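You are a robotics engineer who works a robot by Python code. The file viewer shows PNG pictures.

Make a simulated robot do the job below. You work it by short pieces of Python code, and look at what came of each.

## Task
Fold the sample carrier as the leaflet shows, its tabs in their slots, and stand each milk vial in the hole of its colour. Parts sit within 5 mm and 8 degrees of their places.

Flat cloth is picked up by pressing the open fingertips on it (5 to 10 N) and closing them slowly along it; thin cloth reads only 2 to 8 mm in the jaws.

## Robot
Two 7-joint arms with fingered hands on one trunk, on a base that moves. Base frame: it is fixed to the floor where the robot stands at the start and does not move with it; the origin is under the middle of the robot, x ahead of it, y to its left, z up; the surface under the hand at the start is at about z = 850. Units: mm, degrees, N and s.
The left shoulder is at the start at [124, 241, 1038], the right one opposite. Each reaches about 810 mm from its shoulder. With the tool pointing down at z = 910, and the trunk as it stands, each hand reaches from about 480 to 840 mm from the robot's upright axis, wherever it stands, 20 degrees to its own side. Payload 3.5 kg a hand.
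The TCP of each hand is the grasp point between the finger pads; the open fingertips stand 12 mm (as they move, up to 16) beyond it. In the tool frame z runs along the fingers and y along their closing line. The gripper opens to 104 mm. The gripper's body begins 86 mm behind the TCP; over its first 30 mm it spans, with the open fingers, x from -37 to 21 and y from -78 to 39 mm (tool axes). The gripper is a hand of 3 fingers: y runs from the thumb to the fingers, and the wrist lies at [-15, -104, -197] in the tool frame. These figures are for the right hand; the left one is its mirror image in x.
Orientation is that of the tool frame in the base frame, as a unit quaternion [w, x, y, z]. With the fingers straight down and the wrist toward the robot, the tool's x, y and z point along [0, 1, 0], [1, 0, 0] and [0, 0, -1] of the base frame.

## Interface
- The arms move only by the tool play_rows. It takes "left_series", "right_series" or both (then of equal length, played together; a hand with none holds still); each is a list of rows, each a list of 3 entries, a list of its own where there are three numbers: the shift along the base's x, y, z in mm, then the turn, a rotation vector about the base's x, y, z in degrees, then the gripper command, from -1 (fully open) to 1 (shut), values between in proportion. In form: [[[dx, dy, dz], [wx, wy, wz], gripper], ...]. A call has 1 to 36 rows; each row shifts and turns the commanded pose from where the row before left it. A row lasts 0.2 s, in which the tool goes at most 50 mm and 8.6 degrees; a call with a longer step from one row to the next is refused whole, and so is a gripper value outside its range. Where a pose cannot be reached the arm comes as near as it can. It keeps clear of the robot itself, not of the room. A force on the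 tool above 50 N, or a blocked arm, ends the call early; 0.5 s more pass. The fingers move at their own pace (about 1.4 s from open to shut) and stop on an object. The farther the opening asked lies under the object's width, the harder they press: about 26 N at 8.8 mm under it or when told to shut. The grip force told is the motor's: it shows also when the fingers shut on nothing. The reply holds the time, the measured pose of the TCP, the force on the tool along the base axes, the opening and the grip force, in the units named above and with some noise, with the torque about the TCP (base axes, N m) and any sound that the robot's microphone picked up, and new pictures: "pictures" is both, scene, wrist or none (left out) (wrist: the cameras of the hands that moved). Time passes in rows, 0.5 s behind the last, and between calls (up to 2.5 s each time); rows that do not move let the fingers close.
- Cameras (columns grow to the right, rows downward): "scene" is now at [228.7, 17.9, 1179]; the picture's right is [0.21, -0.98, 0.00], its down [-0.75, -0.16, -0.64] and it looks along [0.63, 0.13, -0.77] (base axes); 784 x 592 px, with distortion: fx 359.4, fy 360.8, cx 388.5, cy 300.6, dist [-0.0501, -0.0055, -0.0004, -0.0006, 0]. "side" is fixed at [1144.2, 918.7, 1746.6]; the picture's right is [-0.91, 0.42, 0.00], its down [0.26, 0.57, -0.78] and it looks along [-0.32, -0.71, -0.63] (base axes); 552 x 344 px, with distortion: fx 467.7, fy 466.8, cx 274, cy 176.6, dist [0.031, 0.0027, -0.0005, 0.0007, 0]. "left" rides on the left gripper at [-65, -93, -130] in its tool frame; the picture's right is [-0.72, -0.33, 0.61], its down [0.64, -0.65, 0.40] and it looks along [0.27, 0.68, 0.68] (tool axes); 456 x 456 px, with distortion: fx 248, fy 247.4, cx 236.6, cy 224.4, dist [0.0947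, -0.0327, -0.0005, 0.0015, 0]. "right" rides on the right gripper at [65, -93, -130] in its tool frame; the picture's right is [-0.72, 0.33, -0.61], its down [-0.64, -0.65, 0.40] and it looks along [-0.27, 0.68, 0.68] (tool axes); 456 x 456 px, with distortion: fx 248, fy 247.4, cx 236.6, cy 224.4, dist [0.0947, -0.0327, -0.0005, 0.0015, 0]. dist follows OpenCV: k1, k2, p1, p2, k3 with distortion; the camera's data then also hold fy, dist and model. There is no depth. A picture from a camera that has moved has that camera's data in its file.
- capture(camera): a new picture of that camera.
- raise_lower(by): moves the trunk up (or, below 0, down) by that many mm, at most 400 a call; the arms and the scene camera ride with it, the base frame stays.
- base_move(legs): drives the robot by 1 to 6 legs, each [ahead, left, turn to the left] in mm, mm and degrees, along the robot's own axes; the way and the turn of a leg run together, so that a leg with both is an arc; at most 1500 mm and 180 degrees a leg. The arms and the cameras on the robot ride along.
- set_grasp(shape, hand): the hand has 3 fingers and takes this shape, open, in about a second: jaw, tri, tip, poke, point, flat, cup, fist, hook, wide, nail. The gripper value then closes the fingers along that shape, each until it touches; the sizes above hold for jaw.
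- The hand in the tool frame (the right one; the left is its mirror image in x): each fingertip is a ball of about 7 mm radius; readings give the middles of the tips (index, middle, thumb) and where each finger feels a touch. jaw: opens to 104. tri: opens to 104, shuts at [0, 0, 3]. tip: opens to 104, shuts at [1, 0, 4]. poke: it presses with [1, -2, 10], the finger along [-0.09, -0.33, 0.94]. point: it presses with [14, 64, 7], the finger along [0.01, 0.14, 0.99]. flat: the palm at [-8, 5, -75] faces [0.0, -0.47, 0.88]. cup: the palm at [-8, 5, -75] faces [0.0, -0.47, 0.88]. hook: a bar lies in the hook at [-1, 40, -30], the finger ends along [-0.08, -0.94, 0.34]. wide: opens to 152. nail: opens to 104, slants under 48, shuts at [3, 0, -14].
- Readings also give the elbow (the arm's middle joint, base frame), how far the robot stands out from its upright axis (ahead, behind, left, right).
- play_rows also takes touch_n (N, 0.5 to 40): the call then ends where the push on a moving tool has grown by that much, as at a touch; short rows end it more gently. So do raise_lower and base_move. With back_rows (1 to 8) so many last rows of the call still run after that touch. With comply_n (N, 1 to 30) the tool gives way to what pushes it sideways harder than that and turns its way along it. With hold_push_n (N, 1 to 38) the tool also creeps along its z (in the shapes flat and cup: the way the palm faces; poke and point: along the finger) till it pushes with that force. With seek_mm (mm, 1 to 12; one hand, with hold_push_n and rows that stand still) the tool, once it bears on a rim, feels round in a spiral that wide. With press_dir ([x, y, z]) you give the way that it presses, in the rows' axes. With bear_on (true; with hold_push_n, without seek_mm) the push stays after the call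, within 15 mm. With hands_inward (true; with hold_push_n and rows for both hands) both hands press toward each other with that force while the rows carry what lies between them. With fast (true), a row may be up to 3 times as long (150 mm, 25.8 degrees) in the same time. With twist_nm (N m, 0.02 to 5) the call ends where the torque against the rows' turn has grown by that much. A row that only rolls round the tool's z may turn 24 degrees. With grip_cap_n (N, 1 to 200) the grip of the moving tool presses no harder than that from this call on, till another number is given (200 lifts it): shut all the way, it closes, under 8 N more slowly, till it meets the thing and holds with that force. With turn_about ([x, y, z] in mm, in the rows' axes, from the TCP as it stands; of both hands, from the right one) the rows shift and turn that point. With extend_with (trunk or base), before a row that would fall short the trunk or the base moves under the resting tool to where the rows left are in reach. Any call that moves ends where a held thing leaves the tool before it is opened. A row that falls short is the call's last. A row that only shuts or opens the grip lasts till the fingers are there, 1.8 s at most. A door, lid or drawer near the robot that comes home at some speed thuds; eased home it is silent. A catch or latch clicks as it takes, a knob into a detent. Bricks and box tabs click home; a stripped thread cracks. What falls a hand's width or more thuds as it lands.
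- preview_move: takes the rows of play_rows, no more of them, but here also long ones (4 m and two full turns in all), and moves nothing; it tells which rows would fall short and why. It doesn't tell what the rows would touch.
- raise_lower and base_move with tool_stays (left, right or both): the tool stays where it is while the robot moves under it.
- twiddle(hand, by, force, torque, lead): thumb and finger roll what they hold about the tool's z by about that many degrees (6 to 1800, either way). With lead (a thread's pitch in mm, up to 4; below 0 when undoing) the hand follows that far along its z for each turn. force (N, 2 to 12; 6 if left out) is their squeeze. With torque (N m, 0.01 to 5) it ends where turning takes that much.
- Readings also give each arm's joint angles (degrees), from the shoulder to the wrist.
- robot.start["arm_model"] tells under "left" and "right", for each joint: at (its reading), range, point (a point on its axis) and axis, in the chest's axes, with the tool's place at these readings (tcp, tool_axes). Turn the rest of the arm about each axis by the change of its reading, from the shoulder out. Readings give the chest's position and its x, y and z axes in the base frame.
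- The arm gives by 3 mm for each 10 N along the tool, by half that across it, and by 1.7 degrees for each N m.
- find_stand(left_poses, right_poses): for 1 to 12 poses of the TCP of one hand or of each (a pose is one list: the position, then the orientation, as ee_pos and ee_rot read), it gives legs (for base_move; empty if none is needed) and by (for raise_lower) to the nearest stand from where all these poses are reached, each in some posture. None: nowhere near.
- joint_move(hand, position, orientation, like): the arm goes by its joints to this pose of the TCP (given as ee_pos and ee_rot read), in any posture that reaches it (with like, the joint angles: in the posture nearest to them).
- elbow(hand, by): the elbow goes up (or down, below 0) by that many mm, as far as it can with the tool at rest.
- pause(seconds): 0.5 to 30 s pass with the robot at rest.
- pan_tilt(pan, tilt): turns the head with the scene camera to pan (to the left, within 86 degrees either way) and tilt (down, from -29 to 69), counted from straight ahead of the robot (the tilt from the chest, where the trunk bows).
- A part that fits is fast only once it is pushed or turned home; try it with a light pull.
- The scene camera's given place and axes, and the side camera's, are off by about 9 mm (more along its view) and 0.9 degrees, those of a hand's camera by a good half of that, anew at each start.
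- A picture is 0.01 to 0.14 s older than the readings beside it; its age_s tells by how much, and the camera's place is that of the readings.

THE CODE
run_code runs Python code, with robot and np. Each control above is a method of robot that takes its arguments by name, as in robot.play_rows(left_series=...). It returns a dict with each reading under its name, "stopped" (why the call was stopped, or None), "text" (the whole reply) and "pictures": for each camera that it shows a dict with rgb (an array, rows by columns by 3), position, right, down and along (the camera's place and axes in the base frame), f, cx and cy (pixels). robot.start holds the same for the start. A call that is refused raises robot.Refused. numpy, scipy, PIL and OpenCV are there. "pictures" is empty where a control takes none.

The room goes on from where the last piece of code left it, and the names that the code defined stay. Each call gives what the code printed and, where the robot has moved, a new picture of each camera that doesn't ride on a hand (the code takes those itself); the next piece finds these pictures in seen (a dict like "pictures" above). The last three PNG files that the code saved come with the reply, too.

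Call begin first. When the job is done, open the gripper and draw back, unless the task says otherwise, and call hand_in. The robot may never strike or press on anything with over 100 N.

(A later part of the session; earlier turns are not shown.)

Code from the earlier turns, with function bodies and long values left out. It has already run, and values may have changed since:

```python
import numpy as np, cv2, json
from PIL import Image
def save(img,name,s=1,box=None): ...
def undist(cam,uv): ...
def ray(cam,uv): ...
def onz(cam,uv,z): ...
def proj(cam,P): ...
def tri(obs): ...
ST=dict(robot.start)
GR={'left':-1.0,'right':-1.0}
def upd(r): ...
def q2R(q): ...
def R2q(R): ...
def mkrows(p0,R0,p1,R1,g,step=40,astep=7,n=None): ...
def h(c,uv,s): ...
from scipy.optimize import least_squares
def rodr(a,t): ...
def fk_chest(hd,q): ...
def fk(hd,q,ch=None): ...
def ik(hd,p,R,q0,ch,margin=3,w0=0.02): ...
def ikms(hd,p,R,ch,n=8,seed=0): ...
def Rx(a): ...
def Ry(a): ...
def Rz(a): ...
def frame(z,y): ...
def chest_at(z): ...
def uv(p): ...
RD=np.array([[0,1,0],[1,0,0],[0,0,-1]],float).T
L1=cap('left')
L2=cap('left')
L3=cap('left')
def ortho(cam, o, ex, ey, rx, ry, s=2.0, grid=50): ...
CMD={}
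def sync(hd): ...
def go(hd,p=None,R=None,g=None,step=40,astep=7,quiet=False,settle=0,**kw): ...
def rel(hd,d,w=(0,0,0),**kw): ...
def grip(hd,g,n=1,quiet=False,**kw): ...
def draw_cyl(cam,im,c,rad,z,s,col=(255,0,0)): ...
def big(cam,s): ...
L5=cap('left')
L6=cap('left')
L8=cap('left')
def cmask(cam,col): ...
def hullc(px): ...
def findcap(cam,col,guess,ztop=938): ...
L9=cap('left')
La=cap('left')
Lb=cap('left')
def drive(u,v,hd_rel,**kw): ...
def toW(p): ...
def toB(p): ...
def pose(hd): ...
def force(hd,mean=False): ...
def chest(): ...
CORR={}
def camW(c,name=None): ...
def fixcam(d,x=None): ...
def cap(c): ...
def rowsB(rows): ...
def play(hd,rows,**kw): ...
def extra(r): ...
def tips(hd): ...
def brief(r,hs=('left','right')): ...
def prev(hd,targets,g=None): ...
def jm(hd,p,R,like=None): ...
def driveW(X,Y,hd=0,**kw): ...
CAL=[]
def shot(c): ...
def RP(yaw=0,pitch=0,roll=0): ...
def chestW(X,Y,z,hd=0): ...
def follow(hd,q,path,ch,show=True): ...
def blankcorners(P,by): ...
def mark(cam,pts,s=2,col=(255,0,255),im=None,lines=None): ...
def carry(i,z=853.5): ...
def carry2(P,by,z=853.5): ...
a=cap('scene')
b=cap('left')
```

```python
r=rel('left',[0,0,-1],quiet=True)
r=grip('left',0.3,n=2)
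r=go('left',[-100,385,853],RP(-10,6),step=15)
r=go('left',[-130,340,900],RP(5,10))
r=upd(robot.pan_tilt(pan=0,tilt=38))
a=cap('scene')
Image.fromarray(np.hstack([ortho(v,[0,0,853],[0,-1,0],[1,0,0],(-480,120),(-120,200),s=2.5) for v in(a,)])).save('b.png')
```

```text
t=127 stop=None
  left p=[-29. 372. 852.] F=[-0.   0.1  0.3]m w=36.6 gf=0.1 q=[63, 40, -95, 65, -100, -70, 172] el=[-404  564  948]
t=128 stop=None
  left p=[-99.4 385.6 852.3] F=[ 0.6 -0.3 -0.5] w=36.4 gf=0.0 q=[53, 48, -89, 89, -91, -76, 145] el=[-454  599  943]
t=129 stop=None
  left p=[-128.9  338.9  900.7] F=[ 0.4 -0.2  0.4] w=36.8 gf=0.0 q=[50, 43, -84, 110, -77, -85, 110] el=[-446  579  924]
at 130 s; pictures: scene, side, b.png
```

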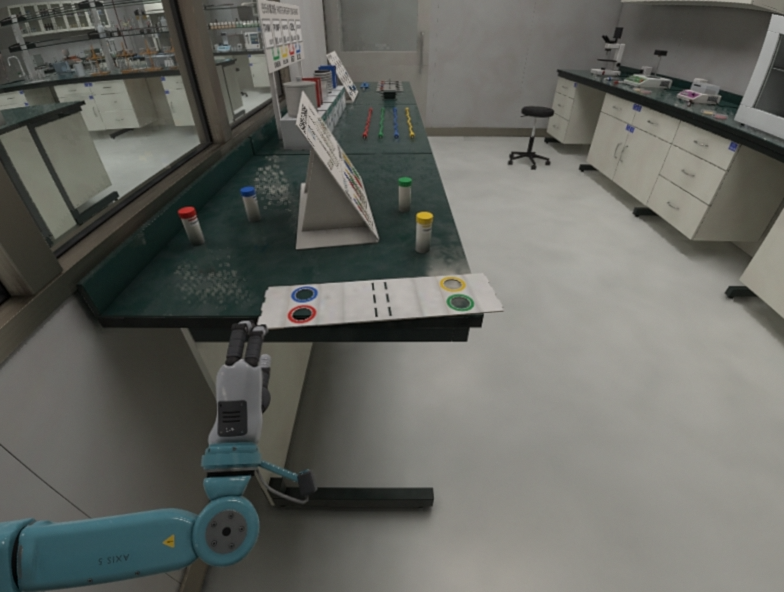

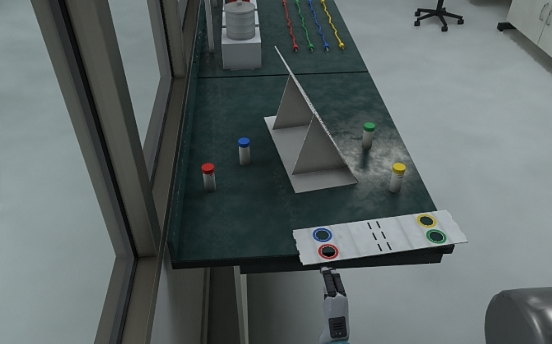

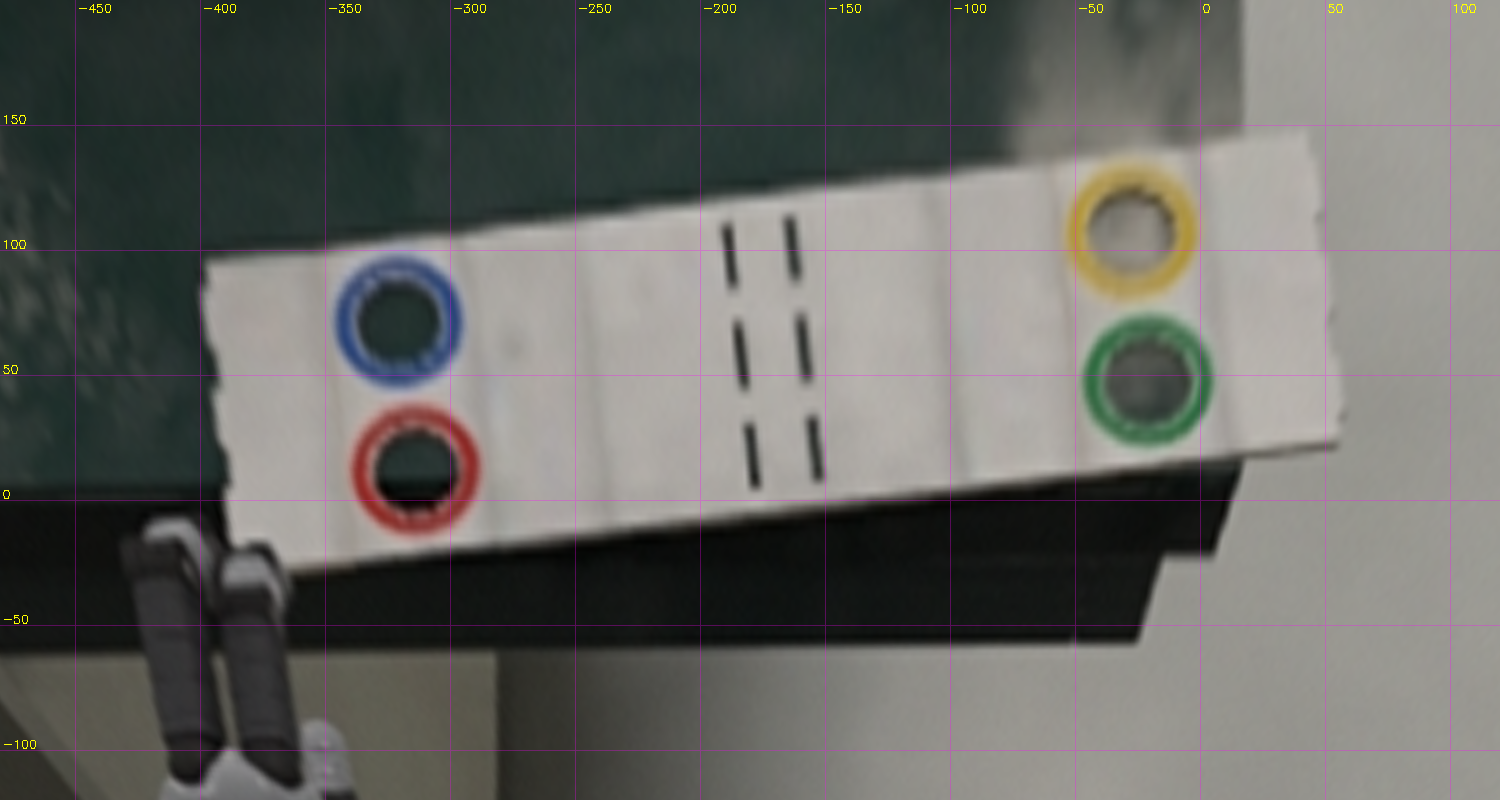

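```python
CAL2=[cap('scene')]
T=[([-150,-60,1100],RD),([-90,20,1020],Rz(20)@RD),([-30,60,970],Rz(-15)@RD),([-20,90,960],RP(35,65)),([-40,40,950],RP(10,50))]
t=prev('right',T)
for p,R in T:
    r=go('right',p,R,settle=3);CAL2.append(cap('right'))
    if r['stopped']: break
ims=[ortho(v,[0,0,853],[0,-1,0],[1,0,0],(-420,80),(-70,150),s=1.5) for v in CAL2]
Image.fromarray(np.vstack([np.hstack(ims[i:i+2]) for i in(0,2,4)])).save('b.png')
```

```text
every row is in reach
t=132 stop=None
  right p=[-150.9  -59.  1099.7] F=[ 0.2  0.4 -0. ]m w=103.6 gf=0.0 q=[128, 50, -88, 108, 82, -87, 59] el=[-398 -298 1215]
t=134 stop=None
  right p=[ -90.5   21.3 1020.1] F=[0.  0.1 0.1]m w=103.6 gf=0.1 q=[117, 38, -91, 97, 78, -69, 42] el=[-347 -252 1179]
t=136 stop=None
  right p=[-30.9  61.6 971.3] F=[0.2 0.3 0.1]m w=103.6 gf=0.1 q=[113, 17, -97, 77, 65, -80, 78] el=[-302 -150 1170]
t=138 stop=None
  right p=[-20.5  90.3 960.7] F=[-0.3  0.2 -0.2]m w=103.6 gf=0.1 q=[108, 36, -100, 93, 50, -30, 50] el=[-332 -239 1129]
t=140 stop=None
  right p=[-39.7  40.7 951.9] F=[-0.5 -0.4 -0. ]m w=103.6 gf=0.0 q=[88, 41, -88, 113, 1, -62, 86] el=[-352 -264 1052]
at 140 s; pictures: scene, side, b.png
```

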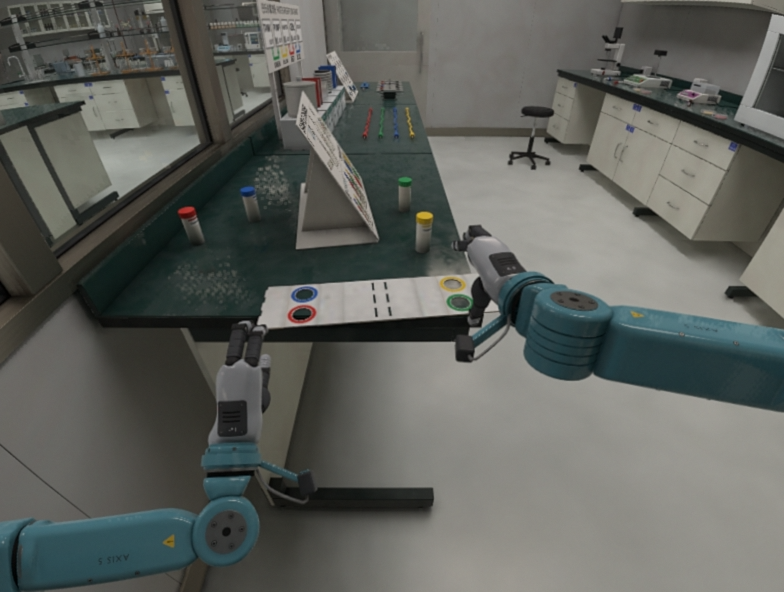

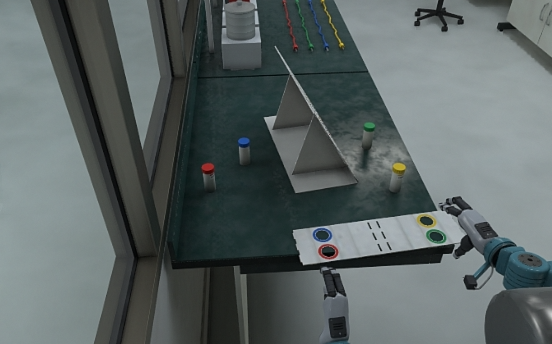

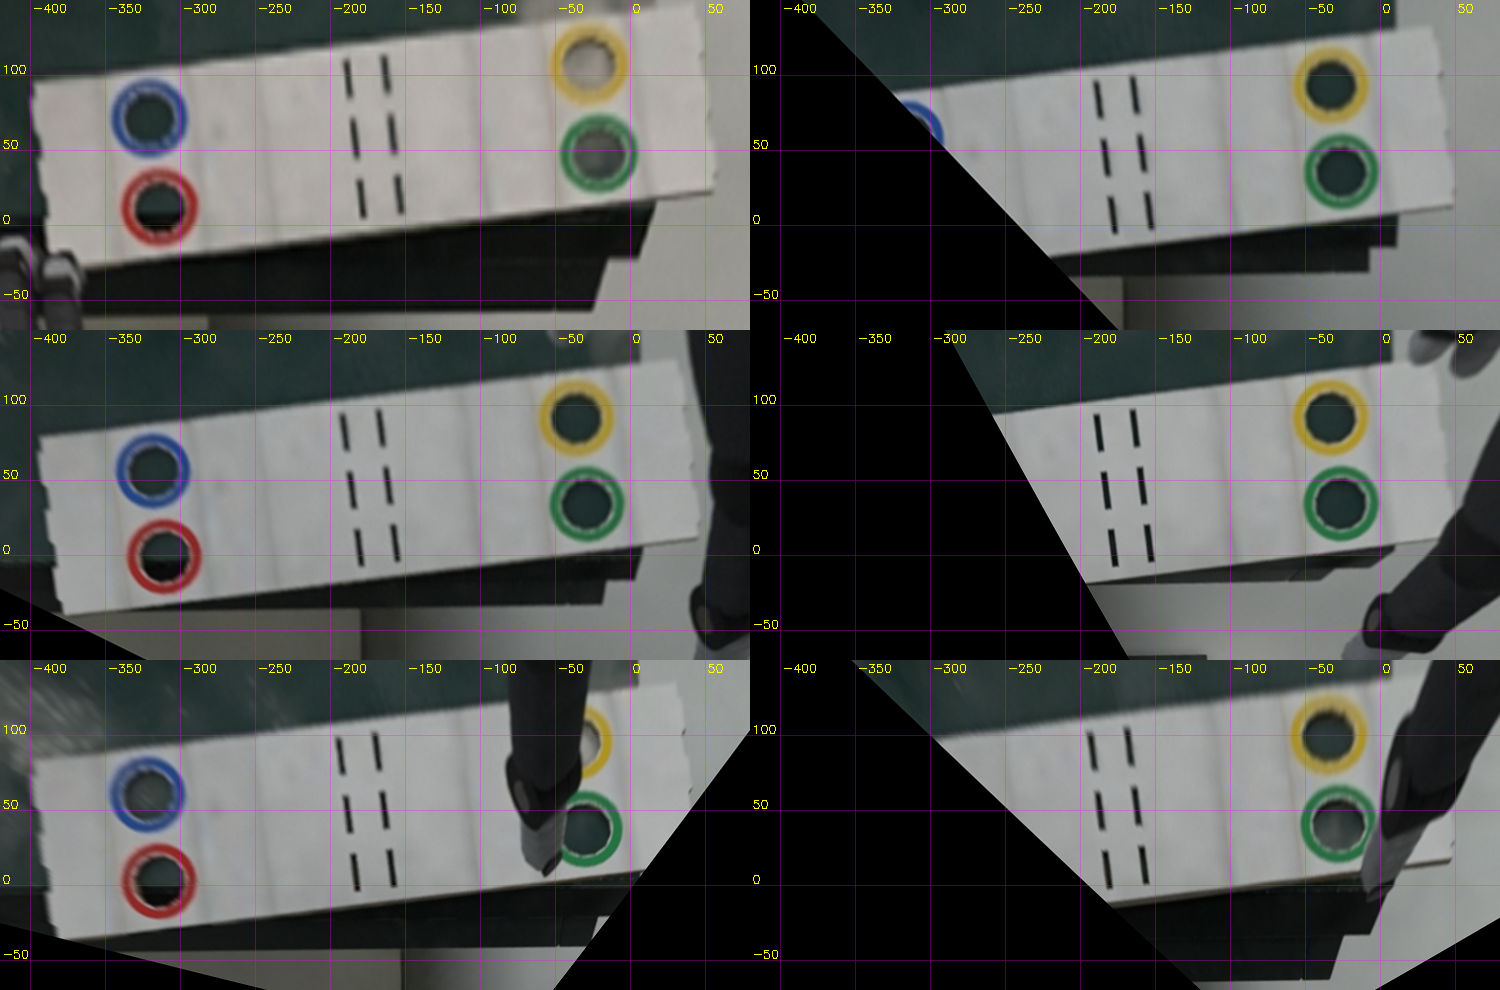

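```python
def feats_local(g=(39.3,12.5,29.3,146.)):
    F={}
    for i in(-1,0,1):
        for j in(-1,1): F['s%d%d'%(i,j)]=(i*g[0],j*g[1])
    F['blue']=(g[2],g[3]);F['red']=(-g[2],g[3]);F['yellow']=(g[2],-g[3]);F['green']=(-g[2],-g[3])
    return F
def loc2w(bp,a,b,z=853): return np.array([bp[0],bp[1],z])+Rz(bp[2])@np.array([a,b,0])
def detect(cam,bp,rings=True,S=3.0,tol=9):
    out={};ea,eb=Rz(bp[2])[:,0],Rz(bp[2])[:,1]
    for k,(a,b) in feats_local().items():
        c=loc2w(bp,a,b)
        if k[0]=='s':
            im=ortho(cam,c,ea,eb,(-22,22),(-11,11),s=S,grid=0).astype(float).mean(2)
            if im.min()==0: continue
            bg=np.percentile(im,80);m=(im<0.62*bg+0.0).astype(np.uint8)
            n,lab,st,cen=cv2.connectedComponentsWithStats(m)
            for i in range(1,n):
                w,hh=st[i,2]/S,st[i,3]/S
                if 20<w<30 and 1.5<hh<8.5 and st[i,0]>0 and st[i,0]+st[i,2]<m.shape[1]:
                    x,y=cen[i][0]/S-22,11-cen[i][1]/S
                    out[k]=proj(cam,c+x*ea+y*eb)[0]
        elif rings:
            im=ortho(cam,c,ea,eb,(-36,36),(-36,36),s=S,grid=0)
            hsv=cv2.cvtColor(im,cv2.COLOR_RGB2HSV).astype(int);H,Sa,Va=hsv[...,0],hsv[...,1],hsv[...,2]
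            hm={'yellow':(H>15)&(H<35),'red':(H<10)|(H>168),'blue':(H>100)&(H<125),'green':(H>55)&(H<82)}[k]
            m=(hm&(Sa>85)&(Va>55)).astype(np.uint8)
            cs,_=cv2.findContours(m,cv2.RETR_EXTERNAL,cv2.CHAIN_APPROX_NONE)
            if not cs: continue
            ct=max(cs,key=cv2.contourArea);A=cv2.contourArea(ct)/S/S
            if not 1750<A<2300: continue
            (ex,ey),(d1,d2),_=cv2.fitEllipse(ct)
            if abs(d1-d2)/S>3.5: continue
            out[k]=proj(cam,c+(ex/S-36)*ea+(36-ey/S)*eb)[0]
    return out
for v in CAL2: pass
sets=[]
bp1=np.array([47,174,6.6])
obs1=[(v,detect(v,bp1+([10,-3,0] if v['name']=='scene' else 0))) for v in CAL2]
print([list(o) for v,o in obs1])
old=[camW(L,'left') for L in (L1,L2,L3,L5,L6,L8,L9,La,Lb)]
bp0=np.array([110.5,464,90.8])
obs0=[(v,detect(v,bp0)) for v in old];print([len(o) for v,o in obs0])
bp0b=np.array([105,469,90.8])
obs0b=[(v,detect(v,bp0b+([15,0,0] if v['name']=='scene' else 0))) for v in CAL[:6]];print([(v['name'],len(o)) for v,o in obs0b])
v=CAL2[-1];Image.fromarray(mark(v,tips('right'),s=4)[700:1700,700:1700]).save('a.png')
```

```text
[['s-1-1', 's-11', 's0-1', 's01', 's1-1', 's11', 'red', 'yellow'], ['s-1-1', 's-11', 's0-1', 's01', 's1-1', 's11', 'yellow', 'green'], ['s-1-1', 's-11', 's0-1', 's01', 's1-1', 's11', 'blue', 'red', 'yellow', 'green'], ['s-1-1', 's-11', 's0-1', 's01', 's1-1', 's11', 'yellow', 'green'], ['s-1-1', 's-11', 's0-1', 's01', 's1-1', 's11', 'blue', 'red'], ['s-1-1', 's0-1', 's01', 's1-1', 's11', 'yellow', 'green']]
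[10, 8, 9, 10, 10, 10, 9, 7, 7]
[('scene', 9), ('left', 3), ('left', 2), ('left', 4), ('left', 3), ('left', 3)]
at 140 s; pictures: a.png
```

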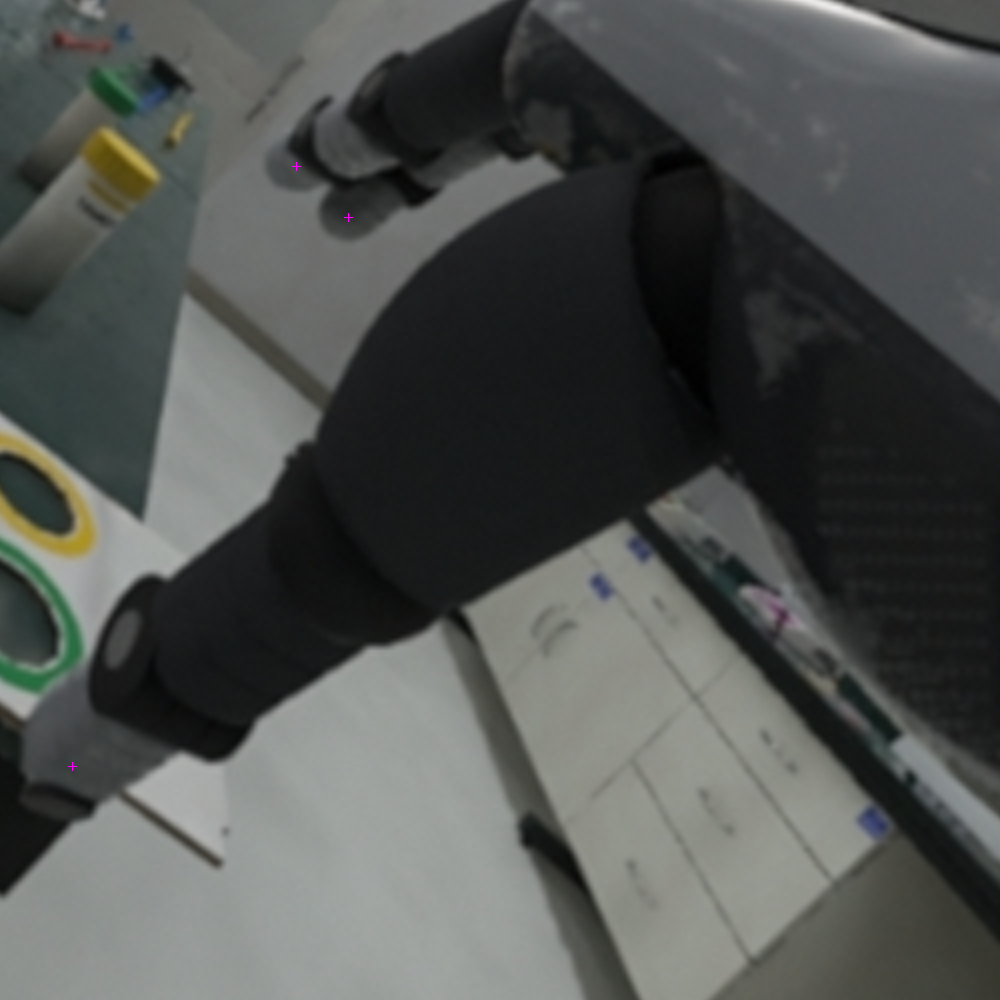

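```python
vR=CAL2[-1];tipR=tips('right')[:2];tipRpx=(np.array([[296,161],[349,211]])+700+0.5)/4-0.5
SETS=[(obs1,bp1),(obs0,bp0),(obs0b,bp0b)]
names=['left','right','scene']
def resid(x,SETS,detail=False):
    cx={n:x[6*i:6*i+6] for i,n in enumerate(names)};g=x[18:22];F=feats_local(g);res=[]
    for si,(obs,_) in enumerate(SETS):
        bp=x[22+3*si:25+3*si]
        for v,o in obs:
            if not o: continue
            c=fixcam(v,cx[v['name']]);P=[loc2w(bp,*F[k]) for k in o]
            e=proj(c,P)-np.array(list(o.values()));res.append(e.ravel())
            if detail: print(si,v['name'],e.mean(0),np.abs(e).max().round(1))
    res.append(((proj(fixcam(vR,cx['right']),tipR)-tipRpx)/0.7).ravel())
    vL=old[0];pl,Rl=np.array([542.9,228.7,1088.3]),None
    for n in names:
        s_=(7,0.7) if n=='scene' else (3,0.45)
        res.append(np.r_[cx[n][:3]/s_[0],cx[n][3:]/s_[1]]*2)
    return np.concatenate(res)
x0=np.r_[np.zeros(18),39.3,12.5,29.3,146,bp1,bp0,bp0b]
sol=least_squares(resid,x0,args=(SETS,),loss='soft_l1')
np.set_printoptions(precision=2);print(sol.x[:18].reshape(3,6),sol.x[18:22],sol.x[22:].reshape(-1,3));resid(sol.x,SETS,True);np.set_printoptions(precision=1)
```

```text
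[[-0.92  0.53  7.19  0.16  0.11 -0.51]
 [ 0.29  0.56 -6.32 -0.15 -0.24  0.09]
 [-1.87  3.38  1.24 -0.57 -0.15 -0.02]] [ 38.97  12.27  28.81 143.87] [[ 42.57 174.51   6.96]
 [108.27 465.42  91.12]
 [105.11 466.97  91.03]]
0 scene [-0.07  0.02] 0.5
0 right [-0.33  0.18] 0.5
0 right [ 0.49 -0.1 ] 0.6
0 right [ 0.03 -0.27] 0.7
0 right [-0.51 -0.22] 0.7
0 right [0.18 0.54] 1.3
1 left [0.53 0.44] 0.8
1 left [ 0.78 -0.15] 0.8
1 left [-1.18 -0.47] 1.5
1 left [ 0.28 -0.29] 0.6
1 left [-0.11  0.21] 0.6
1 left [-0.72 -0.28] 1.2
1 left [ 0.03 -0.03] 0.7
1 left [-0.07 -0.27] 0.5
1 left [0.22 1.28] 1.6
2 scene [0.04 0.02] 0.4
2 left [0.16 0.37] 0.4
2 left [ 0.08 -0.65] 0.7
2 left [-0.39 -0.51] 0.7
2 left [-0.27  1.11] 1.2
2 left [0.67 0.  ] 0.7
at 140 s; pictures: none, as the robot has not moved
```

```python
for i,n in enumerate(names): CORR[n]=sol.x[6*i:6*i+6].copy()
GEO=tuple(sol.x[18:22])
feats_local.__defaults__=(GEO,)
BP=sol.x[22:25].copy()
def bview(v,bp,rb=(-235,235),ra=(-75,75),s=3.3,z=853,grid=10):
    ea,eb=Rz(bp[2])[:,0],Rz(bp[2])[:,1]
    im=ortho(fixcam(v),[bp[0],bp[1],z],-eb,ea,rb,ra,s=s,grid=0)
    for b in range(int(np.ceil(rb[0]/10))*10,int(rb[1]),10):
        c=int(round((b-rb[0])*s));cv2.line(im,(c,0),(c,14 if b%50==0 else 7),(255,255,0),1)
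        if b%50==0: cv2.putText(im,str(-b),(c+2,24),0,0.4,(255,255,0),1)
    for a in range(int(np.ceil(ra[0]/10))*10,int(ra[1]),10):
        c=int(round((ra[1]-a)*s));cv2.line(im,(0,c),(14 if a%50==0 else 7,c),(255,255,0),1)
    return im
ims=[bview(CAL2[2],BP),bview(CAL2[3],BP),bview(CAL[2],sol.x[28:31]+[0,0,180])]
Image.fromarray(np.vstack(ims)).save('a.png')
for v,bp in((CAL2[3],BP),(CAL2[2],BP),(CAL[2],sol.x[28:31]),(old[0],sol.x[25:28])):
    ea,eb=Rz(bp[2])[:,0],Rz(bp[2])[:,1]
    im=ortho(fixcam(v),[bp[0],bp[1],853],eb,ea,(-235,235),(-6,6),s=4,grid=0).astype(float).mean((0,2))
    from scipy.ndimage import gaussian_filter1d as gf
    d=gf(im,5)-gf(im,25);xs=np.arange(-235,235,0.25)
    print([float(xs[i]) for i in range(1,len(d)-1) if d[i]<d[i-1] and d[i]<d[i+1] and -9<d[i]<-0.9])
Image.fromarray(ortho(fixcam(CAL2[2]),[0,0,850],[0,-1,0],[1,0,0],(-420,80),(-70,150),s=3)).save('b.png')
```

```text
[-222.0, -172.75, -145.0, -116.25, -68.5]
[-172.0, -142.25, -115.5, -68.0, 71.0, 115.5, 145.0, 171.25]
[-88.5, -68.75, 115.25]
[-172.0, -146.25, -143.75, -115.5, -68.0, 71.0, 115.5, 172.0]
at 140 s; pictures: a.png, b.png
```

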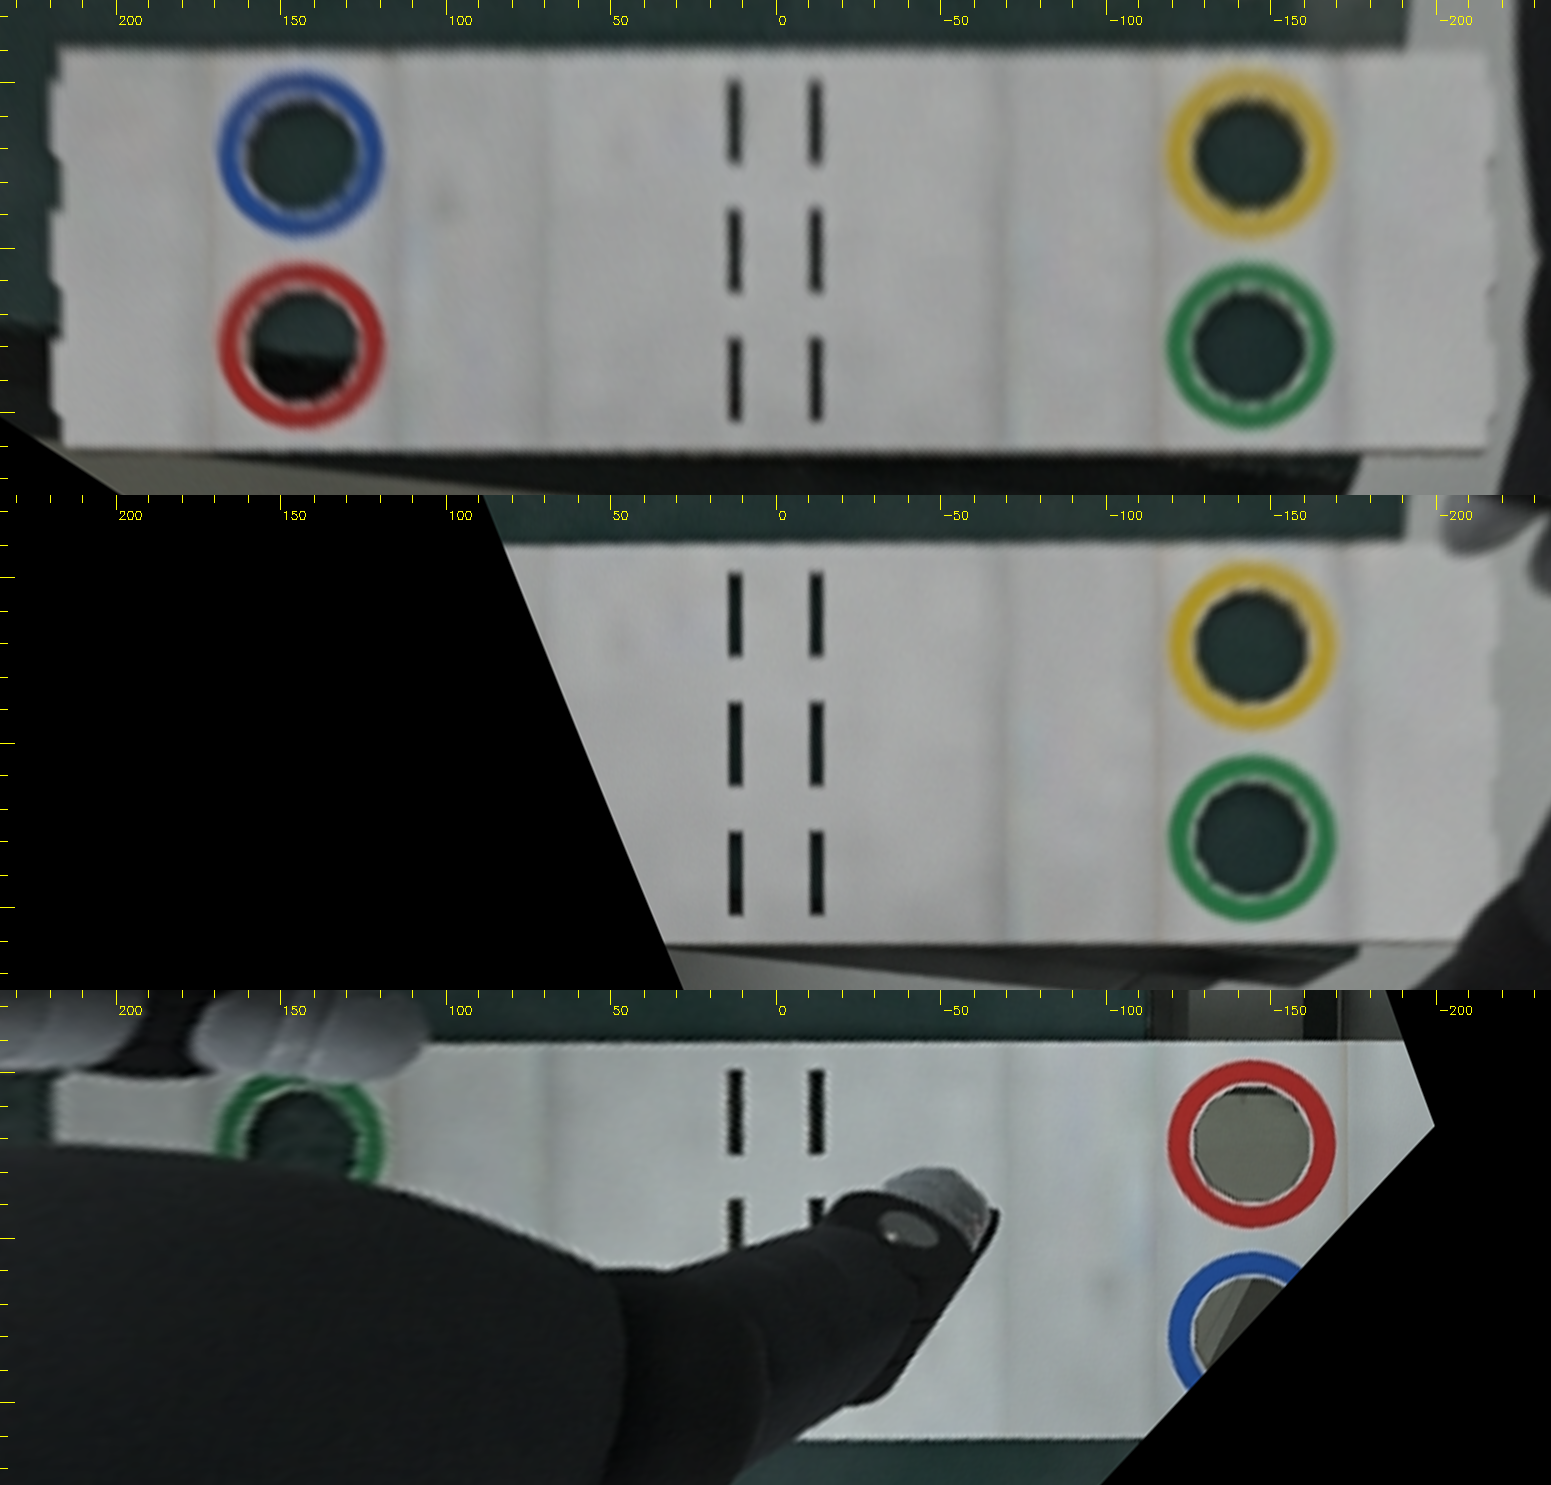

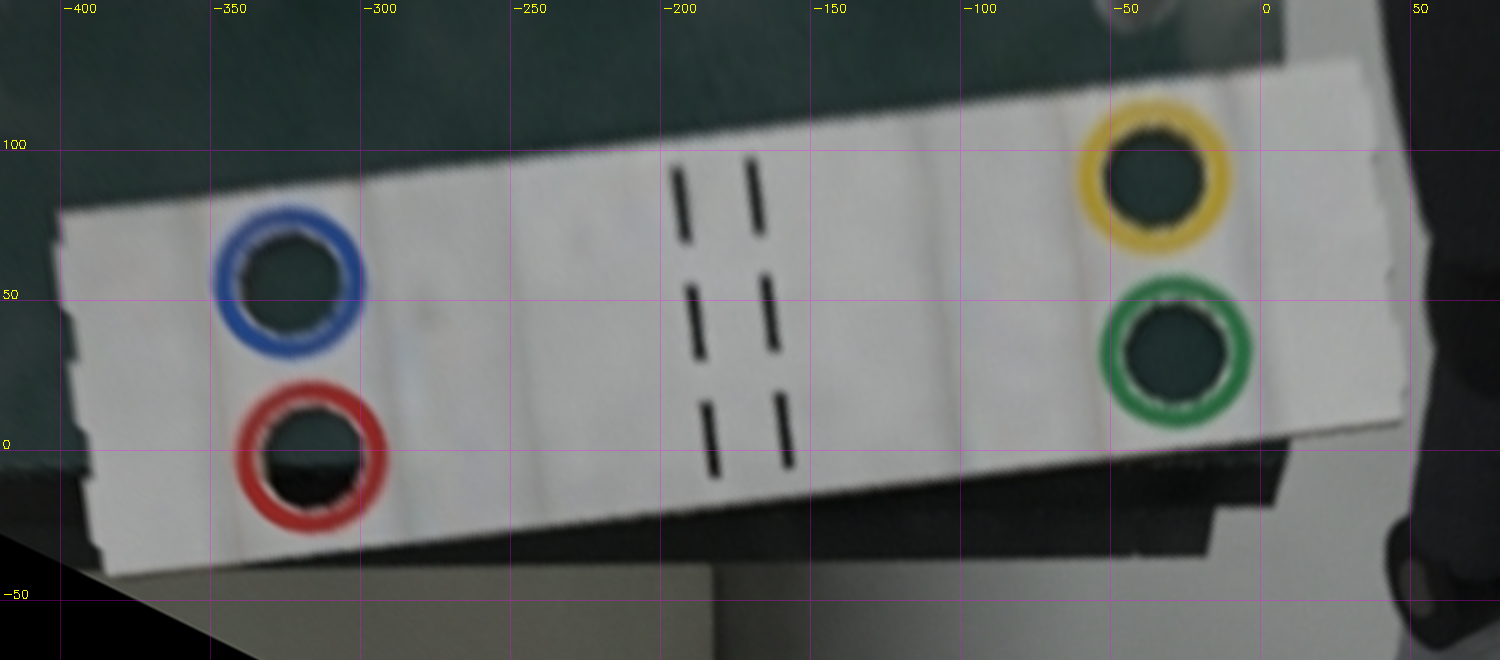

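```python
r=go('right',[-120,20,980],RP(15,55),g=1,grip_cap_n=15)
r=go('left',[-170,330,900],RP(0,10))
r=driveW(-630,92,7);brief(r)
def B(a,b,z): return loc2w(BP,a,b,z)
def toBl(p): 
    q=Rz(-BP[2])@(np.array(p,float)-[BP[0],BP[1],0]);return q
def RB(yaw=0,pitch=0,roll=0): return Rz(BP[2])@RP(yaw,pitch,roll)
def fitbp(views,bp,keys=None,z=853):
    obs=[(v,detect(v,bp,rings=keys is None)) for v in views];F=feats_local()
    def f(x):
        return np.concatenate([(proj(v,[loc2w(x,*F[k],z) for k in o])-np.array(list(o.values()))).ravel() for v,o in obs if o])
    s=least_squares(f,bp,loss='soft_l1');print('n',[len(o) for v,o in obs],'bp',s.x,'res',np.abs(s.fun).max().round(1));return s.x
r=upd(robot.pan_tilt(pan=0,tilt=40))
s=cap('scene');v=cap('right')
fitbp([s],BP);fitbp([v],BP)
```

```text
t=141 stop=None
  right p=[-119.1   20.6  980. ] F=[-0.6 -0.8  0.1] w=74.7 gf=0.0 q=[93, 53, -86, 132, 14, -66, 80] el=[-393 -312 1082]
t=142 stop=None
  left p=[-168.2  330.2  902.1] F=[0.7 0.5 0. ] w=36.8 gf=0.1 q=[47, 47, -87, 116, -81, -84, 110] el=[-466  592  926]
now uv [ 340.1 1114.7] hd -82.90927472558529 stop None [] [596.0, 240.0, 503.0, 528.0]
t=144 stop=None
  left p=[-135.5  331.8  900.5] F=[-0.2 -0.1  0.5] w=36.8 gf=0.1 q=[47, 47, -87, 116, -81, -84, 110] el=[-462  558  927]
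  right p=[-49.6  31.  980.3] F=[-0.1  0.3 -0.2] w=0.0 gf=0.1 q=[93, 53, -86, 132, 14, -65, 80] el=[-278 -334 1082]
n [10] bp [ 42.7 174.5   6.8] res 0.4
n [9] bp [ 44.5 173.8   6.8] res 0.4
at 145 s; pictures: scene, side
```

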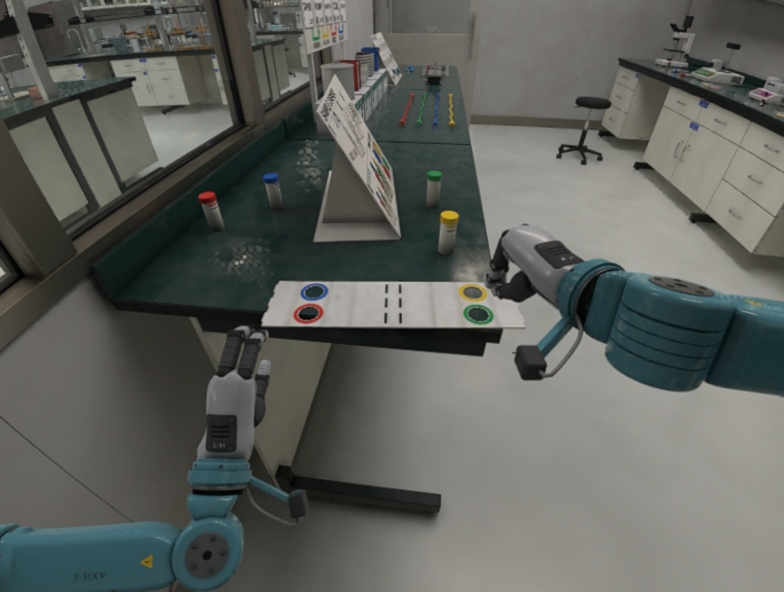

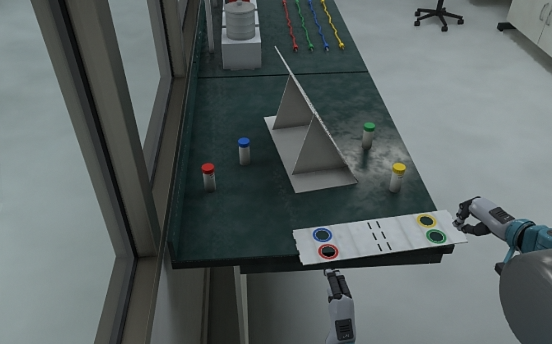

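```python
H1,LW,LT,LF,TAB=69.5,46.0,56.8,44.2,3.2
ZB=851.5
def chain(t1,t2,t3):
    pts=[np.array([H1,ZB])];ang=0
    for L,t in((LW,t1),(LT,t2),(LF,t3)):
        ang+=t;pts.append(pts[-1]+L*np.array([np.cos(np.radians(ang)),np.sin(np.radians(ang))]))
    return pts
def dn(t): 
    t=np.radians(t);return np.array([np.cos(t),np.sin(t)]),np.array([-np.sin(t),np.cos(t)])
def overlay(v,angs,s=3,bp=None,im=None,col=(255,0,255),box=True):
    bp=BP if bp is None else bp
    if im is None: im=big(v,s)
    allp=[]
    for side,an in angs.items():
        pts=[np.array([0,ZB])]+chain(*an)
        for a in(-60,60):
            px=(proj(v,[loc2w(bp,a,side*p[0],p[1]) for p in pts])+0.5)*s-0.5;allp.append(px)
            cv2.polylines(im,[np.round(px).astype(np.int32)],False,col,1)
        for p in pts[1:]:
            px=(proj(v,[loc2w(bp,a,side*p[0],p[1]) for a in np.linspace(-60,60,6)])+0.5)*s-0.5
            cv2.polylines(im,[np.round(px).astype(np.int32)],False,col,1)
    return im
def tcp_for(hd,i,P,R,tl=None):
    t=np.array(ST[hd+'_fingertips'][i]) if tl is None else np.array(tl)
    return np.array(P)-R@t
def runpath(hd,poses,step=6,astep=4,settle=0,**kw):
    p,R=CMD[hd];rows=[]
    for item in poses:
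        p1,R1=item[0],item[1];g=item[2] if len(item)>2 else GR[hd]
        rows+=mkrows(p,R,p1,R1,g,step,astep);p,R=np.array(p1,float),R1;GR[hd]=g
    rows+=[[[0,0,0],[0,0,0],GR[hd]]]*settle
    return play(hd,rows,**kw)
RH=RB(25,60)
t=prev('right',[(B(-45,-40,900),RH),(B(-33,-35,862),RH)])
r=go('right',B(-40,-40,900),RH,settle=1)
print(tips('right'),ST['right_fingertips'])
r=go('right',B(-33,-35,872),RH,step=10,settle=1)
r=go('right',B(-33,-35,855),RH,step=1.5,touch_n=4)
r=grip('left',0.54)
def wallpose(hd,side,th,r=95,a=-48,off=8.5,k=0.8,yaw=0,pitch=8):
    d,n=dn(th);c=np.array([H1,ZB])+r*d-off*n
    R=RB(yaw*side,pitch,side*k*th)
    return tcp_for(hd,2,B(a,side*c[0],c[1]),R),R
t=prev('left',[wallpose('left',1,0,a=-90,off=16),wallpose('left',1,0,off=16)]+[wallpose('left',1,th) for th in range(15,136,15)])
```

```text
every row is in reach
t=146 stop=None
  right p=[  7.6 129.7 900.8] F=[ 0.3  0.3 -0.3] w=0.0 gf=15.0 q=[89, 34, -91, 104, 15, -47, 75] el=[-231 -245 1054]
[[  8.8 135.  898. ]
 [ 15.2 121.7 898.3]
 [  6.3 126.1 896.4]] [[3.8, 2.0, 4.3], [-10.8, 0.6, 3.3], [-2.4, -4.8, 2.4]]
t=147 stop=None
  right p=[ 15.5 134.9 872.2] F=[-0.6 -0.7 -0.5] w=0.0 gf=14.8 q=[85, 32, -91, 99, 10, -45, 76] el=[-230 -237 1032]
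t=149 stop=stopped in row 7 (right hand): the force on the tool changed by as much as was asked; the commanded pose now lies on the row's line, as far along as the tool got
  right p=[ 14.6 136.  866.7] F=[-0.6  1.6  1.6] w=0.0 gf=14.9 q=[84, 32, -90, 99, 10, -45, 76] el=[-234 -236 1027]
t=150 stop=None
  left p=[-135.6  331.8  900.6] F=[-0.2  0.2  0.3]m w=24.4 gf=0.0 q=[47, 47, -87, 116, -81, -84, 110] el=[-463  559  926]
every row is in reach
at 150 s; pictures: scene, side
```

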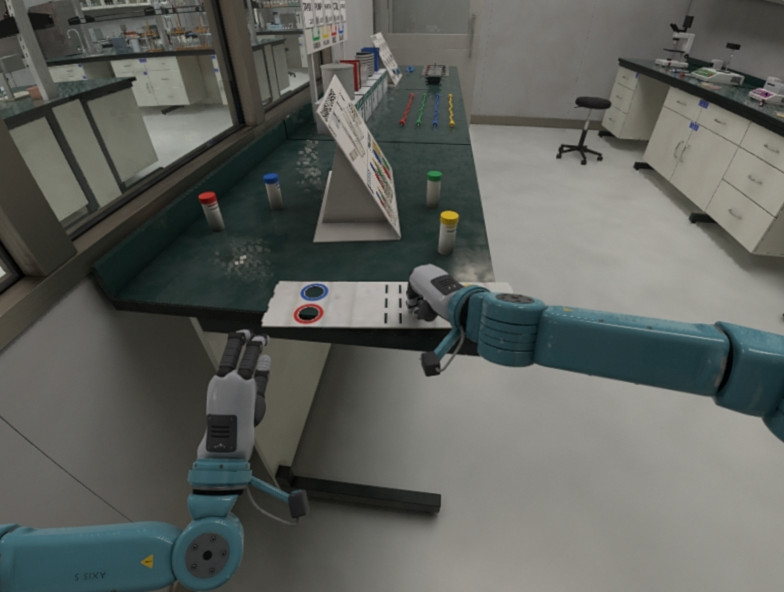

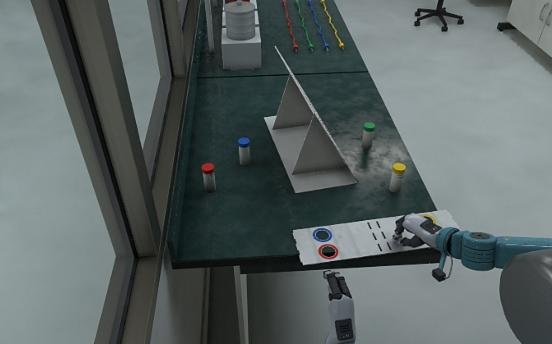

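```python
r=grip('right',1,n=8,hold_push_n=10,press_dir=[0,0,-1],bear_on=True)
print([toBl(t) for t in tips('right')])
r=go('left',*wallpose('left',1,0,a=-95,off=19),settle=1)
r=go('left',*wallpose('left',1,0,a=-48,off=19),step=12,settle=1);brief(r,('right',))
print([toBl(t) for t in tips('left')])
s=cap('scene');v=cap('right');l=cap('left')
fitbp([s],BP)
save(np.hstack([l['rgb'],v['rgb']]),'a.png',1.7)
```

```text
t=152 stop=None
  right p=[ 14.3 135.1 865.3] F=[-2.3 -2.1  8.4]m w=0.0 gf=14.6 q=[84, 32, -90, 99, 9, -44, 76] el=[-233 -235 1027]
  # right_still pressing with: 10
[array([-30.4, -29.5, 863.1]), array([-24.9, -43.7, 864.4]), array([-34. , -38.9, 861.1])]
t=154 stop=None
  left p=[-72.4 328.4 852. ] F=[ 0.6 -0.5 -0.2] w=22.2 gf=0.0 q=[48, 36, -85, 93, -84, -81, 123] el=[-428  515  906]
  # right_still pressing with: 10
t=155 stop=None
  left p=[-26.1 334.8 854.4] F=[-0.5  0.5 -0.2] w=22.2 gf=0.1 q=[53, 32, -85, 83, -82, -78, 128] el=[-405  501  911]
  # right_still pressing with: 10
t=155 stop=None
  right p=[ 14.4 135.1 865.3] F=[-1.9 -2.   8.6] w=0.0 gf=15.3 q=[84, 32, -90, 99, 9, -44, 76] el=[-234 -235 1026]
  # right_still pressing with: 10
[array([-42. , 161.6, 872.2]), array([-42.6, 178.2, 872.1]), array([-47.8, 166.7, 834.1])]
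n [7] bp [ 42.7 174.7   6.8] res 0.2
at 155 s; pictures: scene, side, a.png
```

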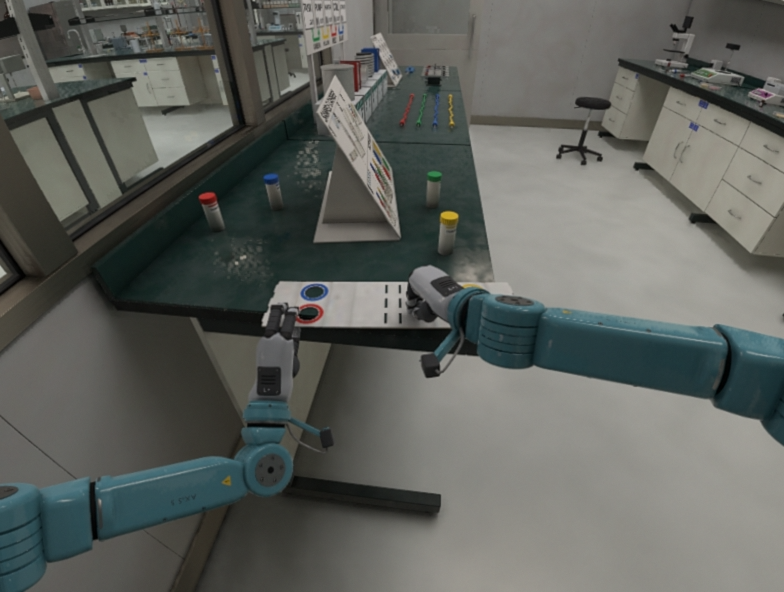

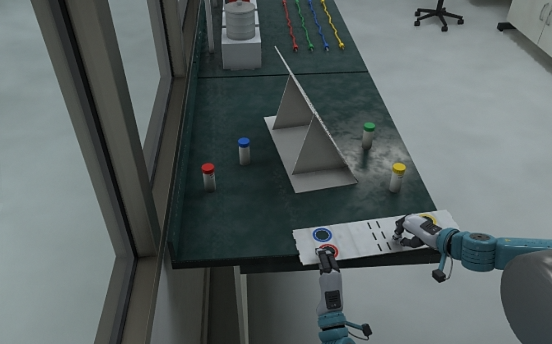

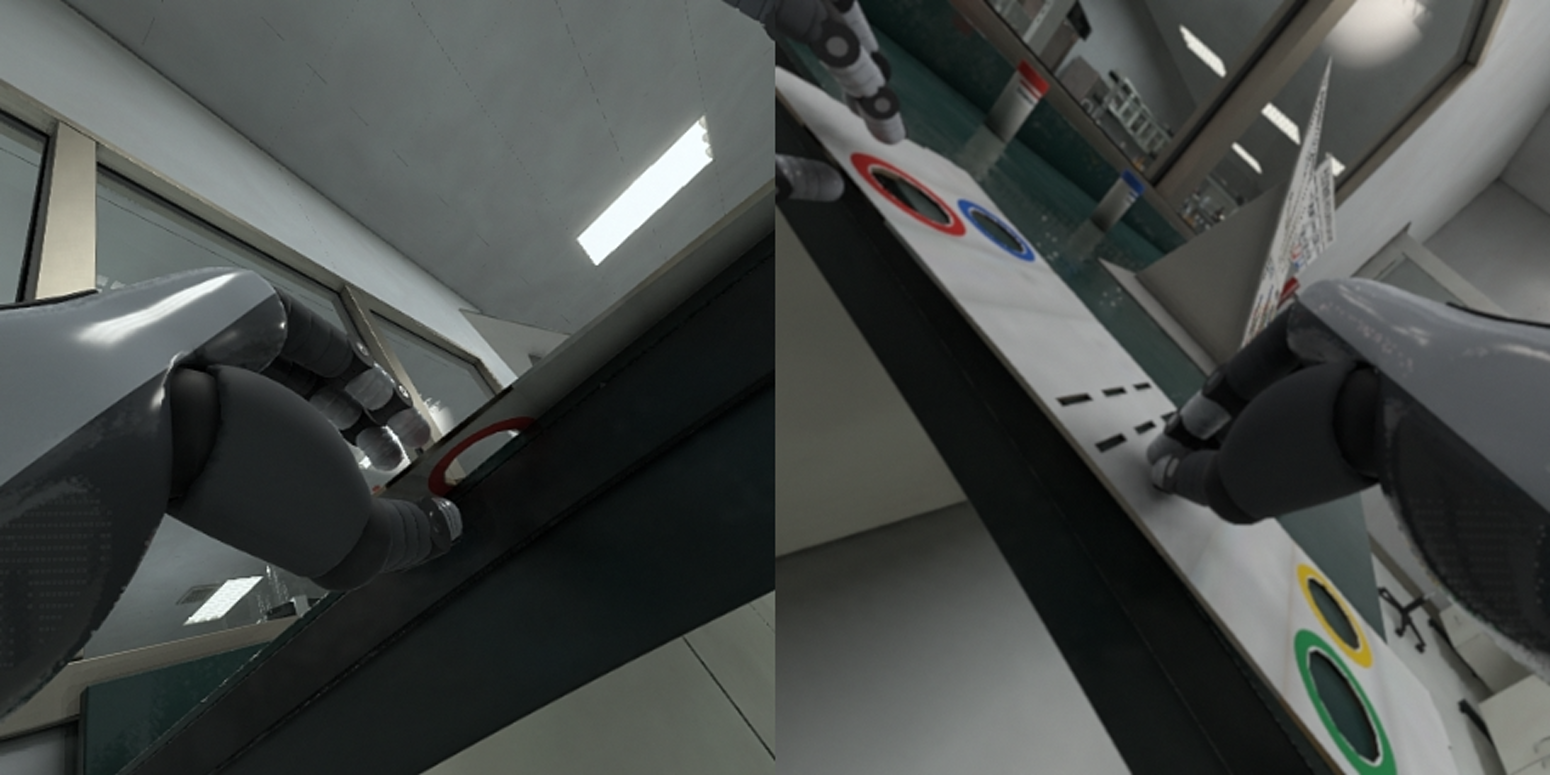

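```python
def view3(angs=None,name='a.png',box=(270,200,520,350)):
    s=cap('scene');v=cap('right');l=cap('left')
    S=big(s,5) if angs is None else overlay(s,angs,5)
    S=S[box[1]*5:box[3]*5,box[0]*5:box[2]*5]
    Image.fromarray(S).save(name)
    ims=[big(c,1.7) if angs is None else overlay(c,angs,1.7) for c in(l,v)]
    Image.fromarray(np.hstack(ims)).save('b.png')
    return s,l,v
r=runpath('left',[wallpose('left',1,th,r=94) for th in (0,5,10)],step=4,settle=3);brief(r)
r=runpath('left',[wallpose('left',1,th,r=94,a=-46) for th in (15,20,25,30)],step=5,settle=3);brief(r)
s,l,v=view3({1:(30,0,0)})
```

```text
t=157 stop=None
  left p=[-24.2 328.3 880.4] F=[ 0.5 -0.  -0.8]m w=23.5 gf=0.2 q=[56, 36, -85, 90, -81, -72, 119] el=[-410  521  924]
     touch [None, None, [-23.5, 330.3, 868.1]]
  right p=[ 14.5 135.2 865.2] F=[-2.2 -1.8  9.5]m w=0.0 gf=15.1 q=[84, 32, -90, 99, 9, -44, 76] el=[-231 -237 1025]
  # right_still pressing with: 10
t=160 stop=None
  left p=[-19.9 315.6 909.8] F=[-0.1  0.5 -1.3]m w=22.5 gf=0.0 q=[62, 41, -88, 98, -78, -63, 104] el=[-403  544  955]
     touch [None, None, [-20.5, 319.9, 898.2]]
  right p=[ 13.8 136.2 865.2] F=[-2.3 -0.5  9. ]m w=0.0 gf=15.0 q=[84, 32, -90, 99, 9, -44, 76] el=[-231 -237 1025]
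  # right_still pressing with: 10
at 160 s; pictures: scene, side, a.png, b.png
```

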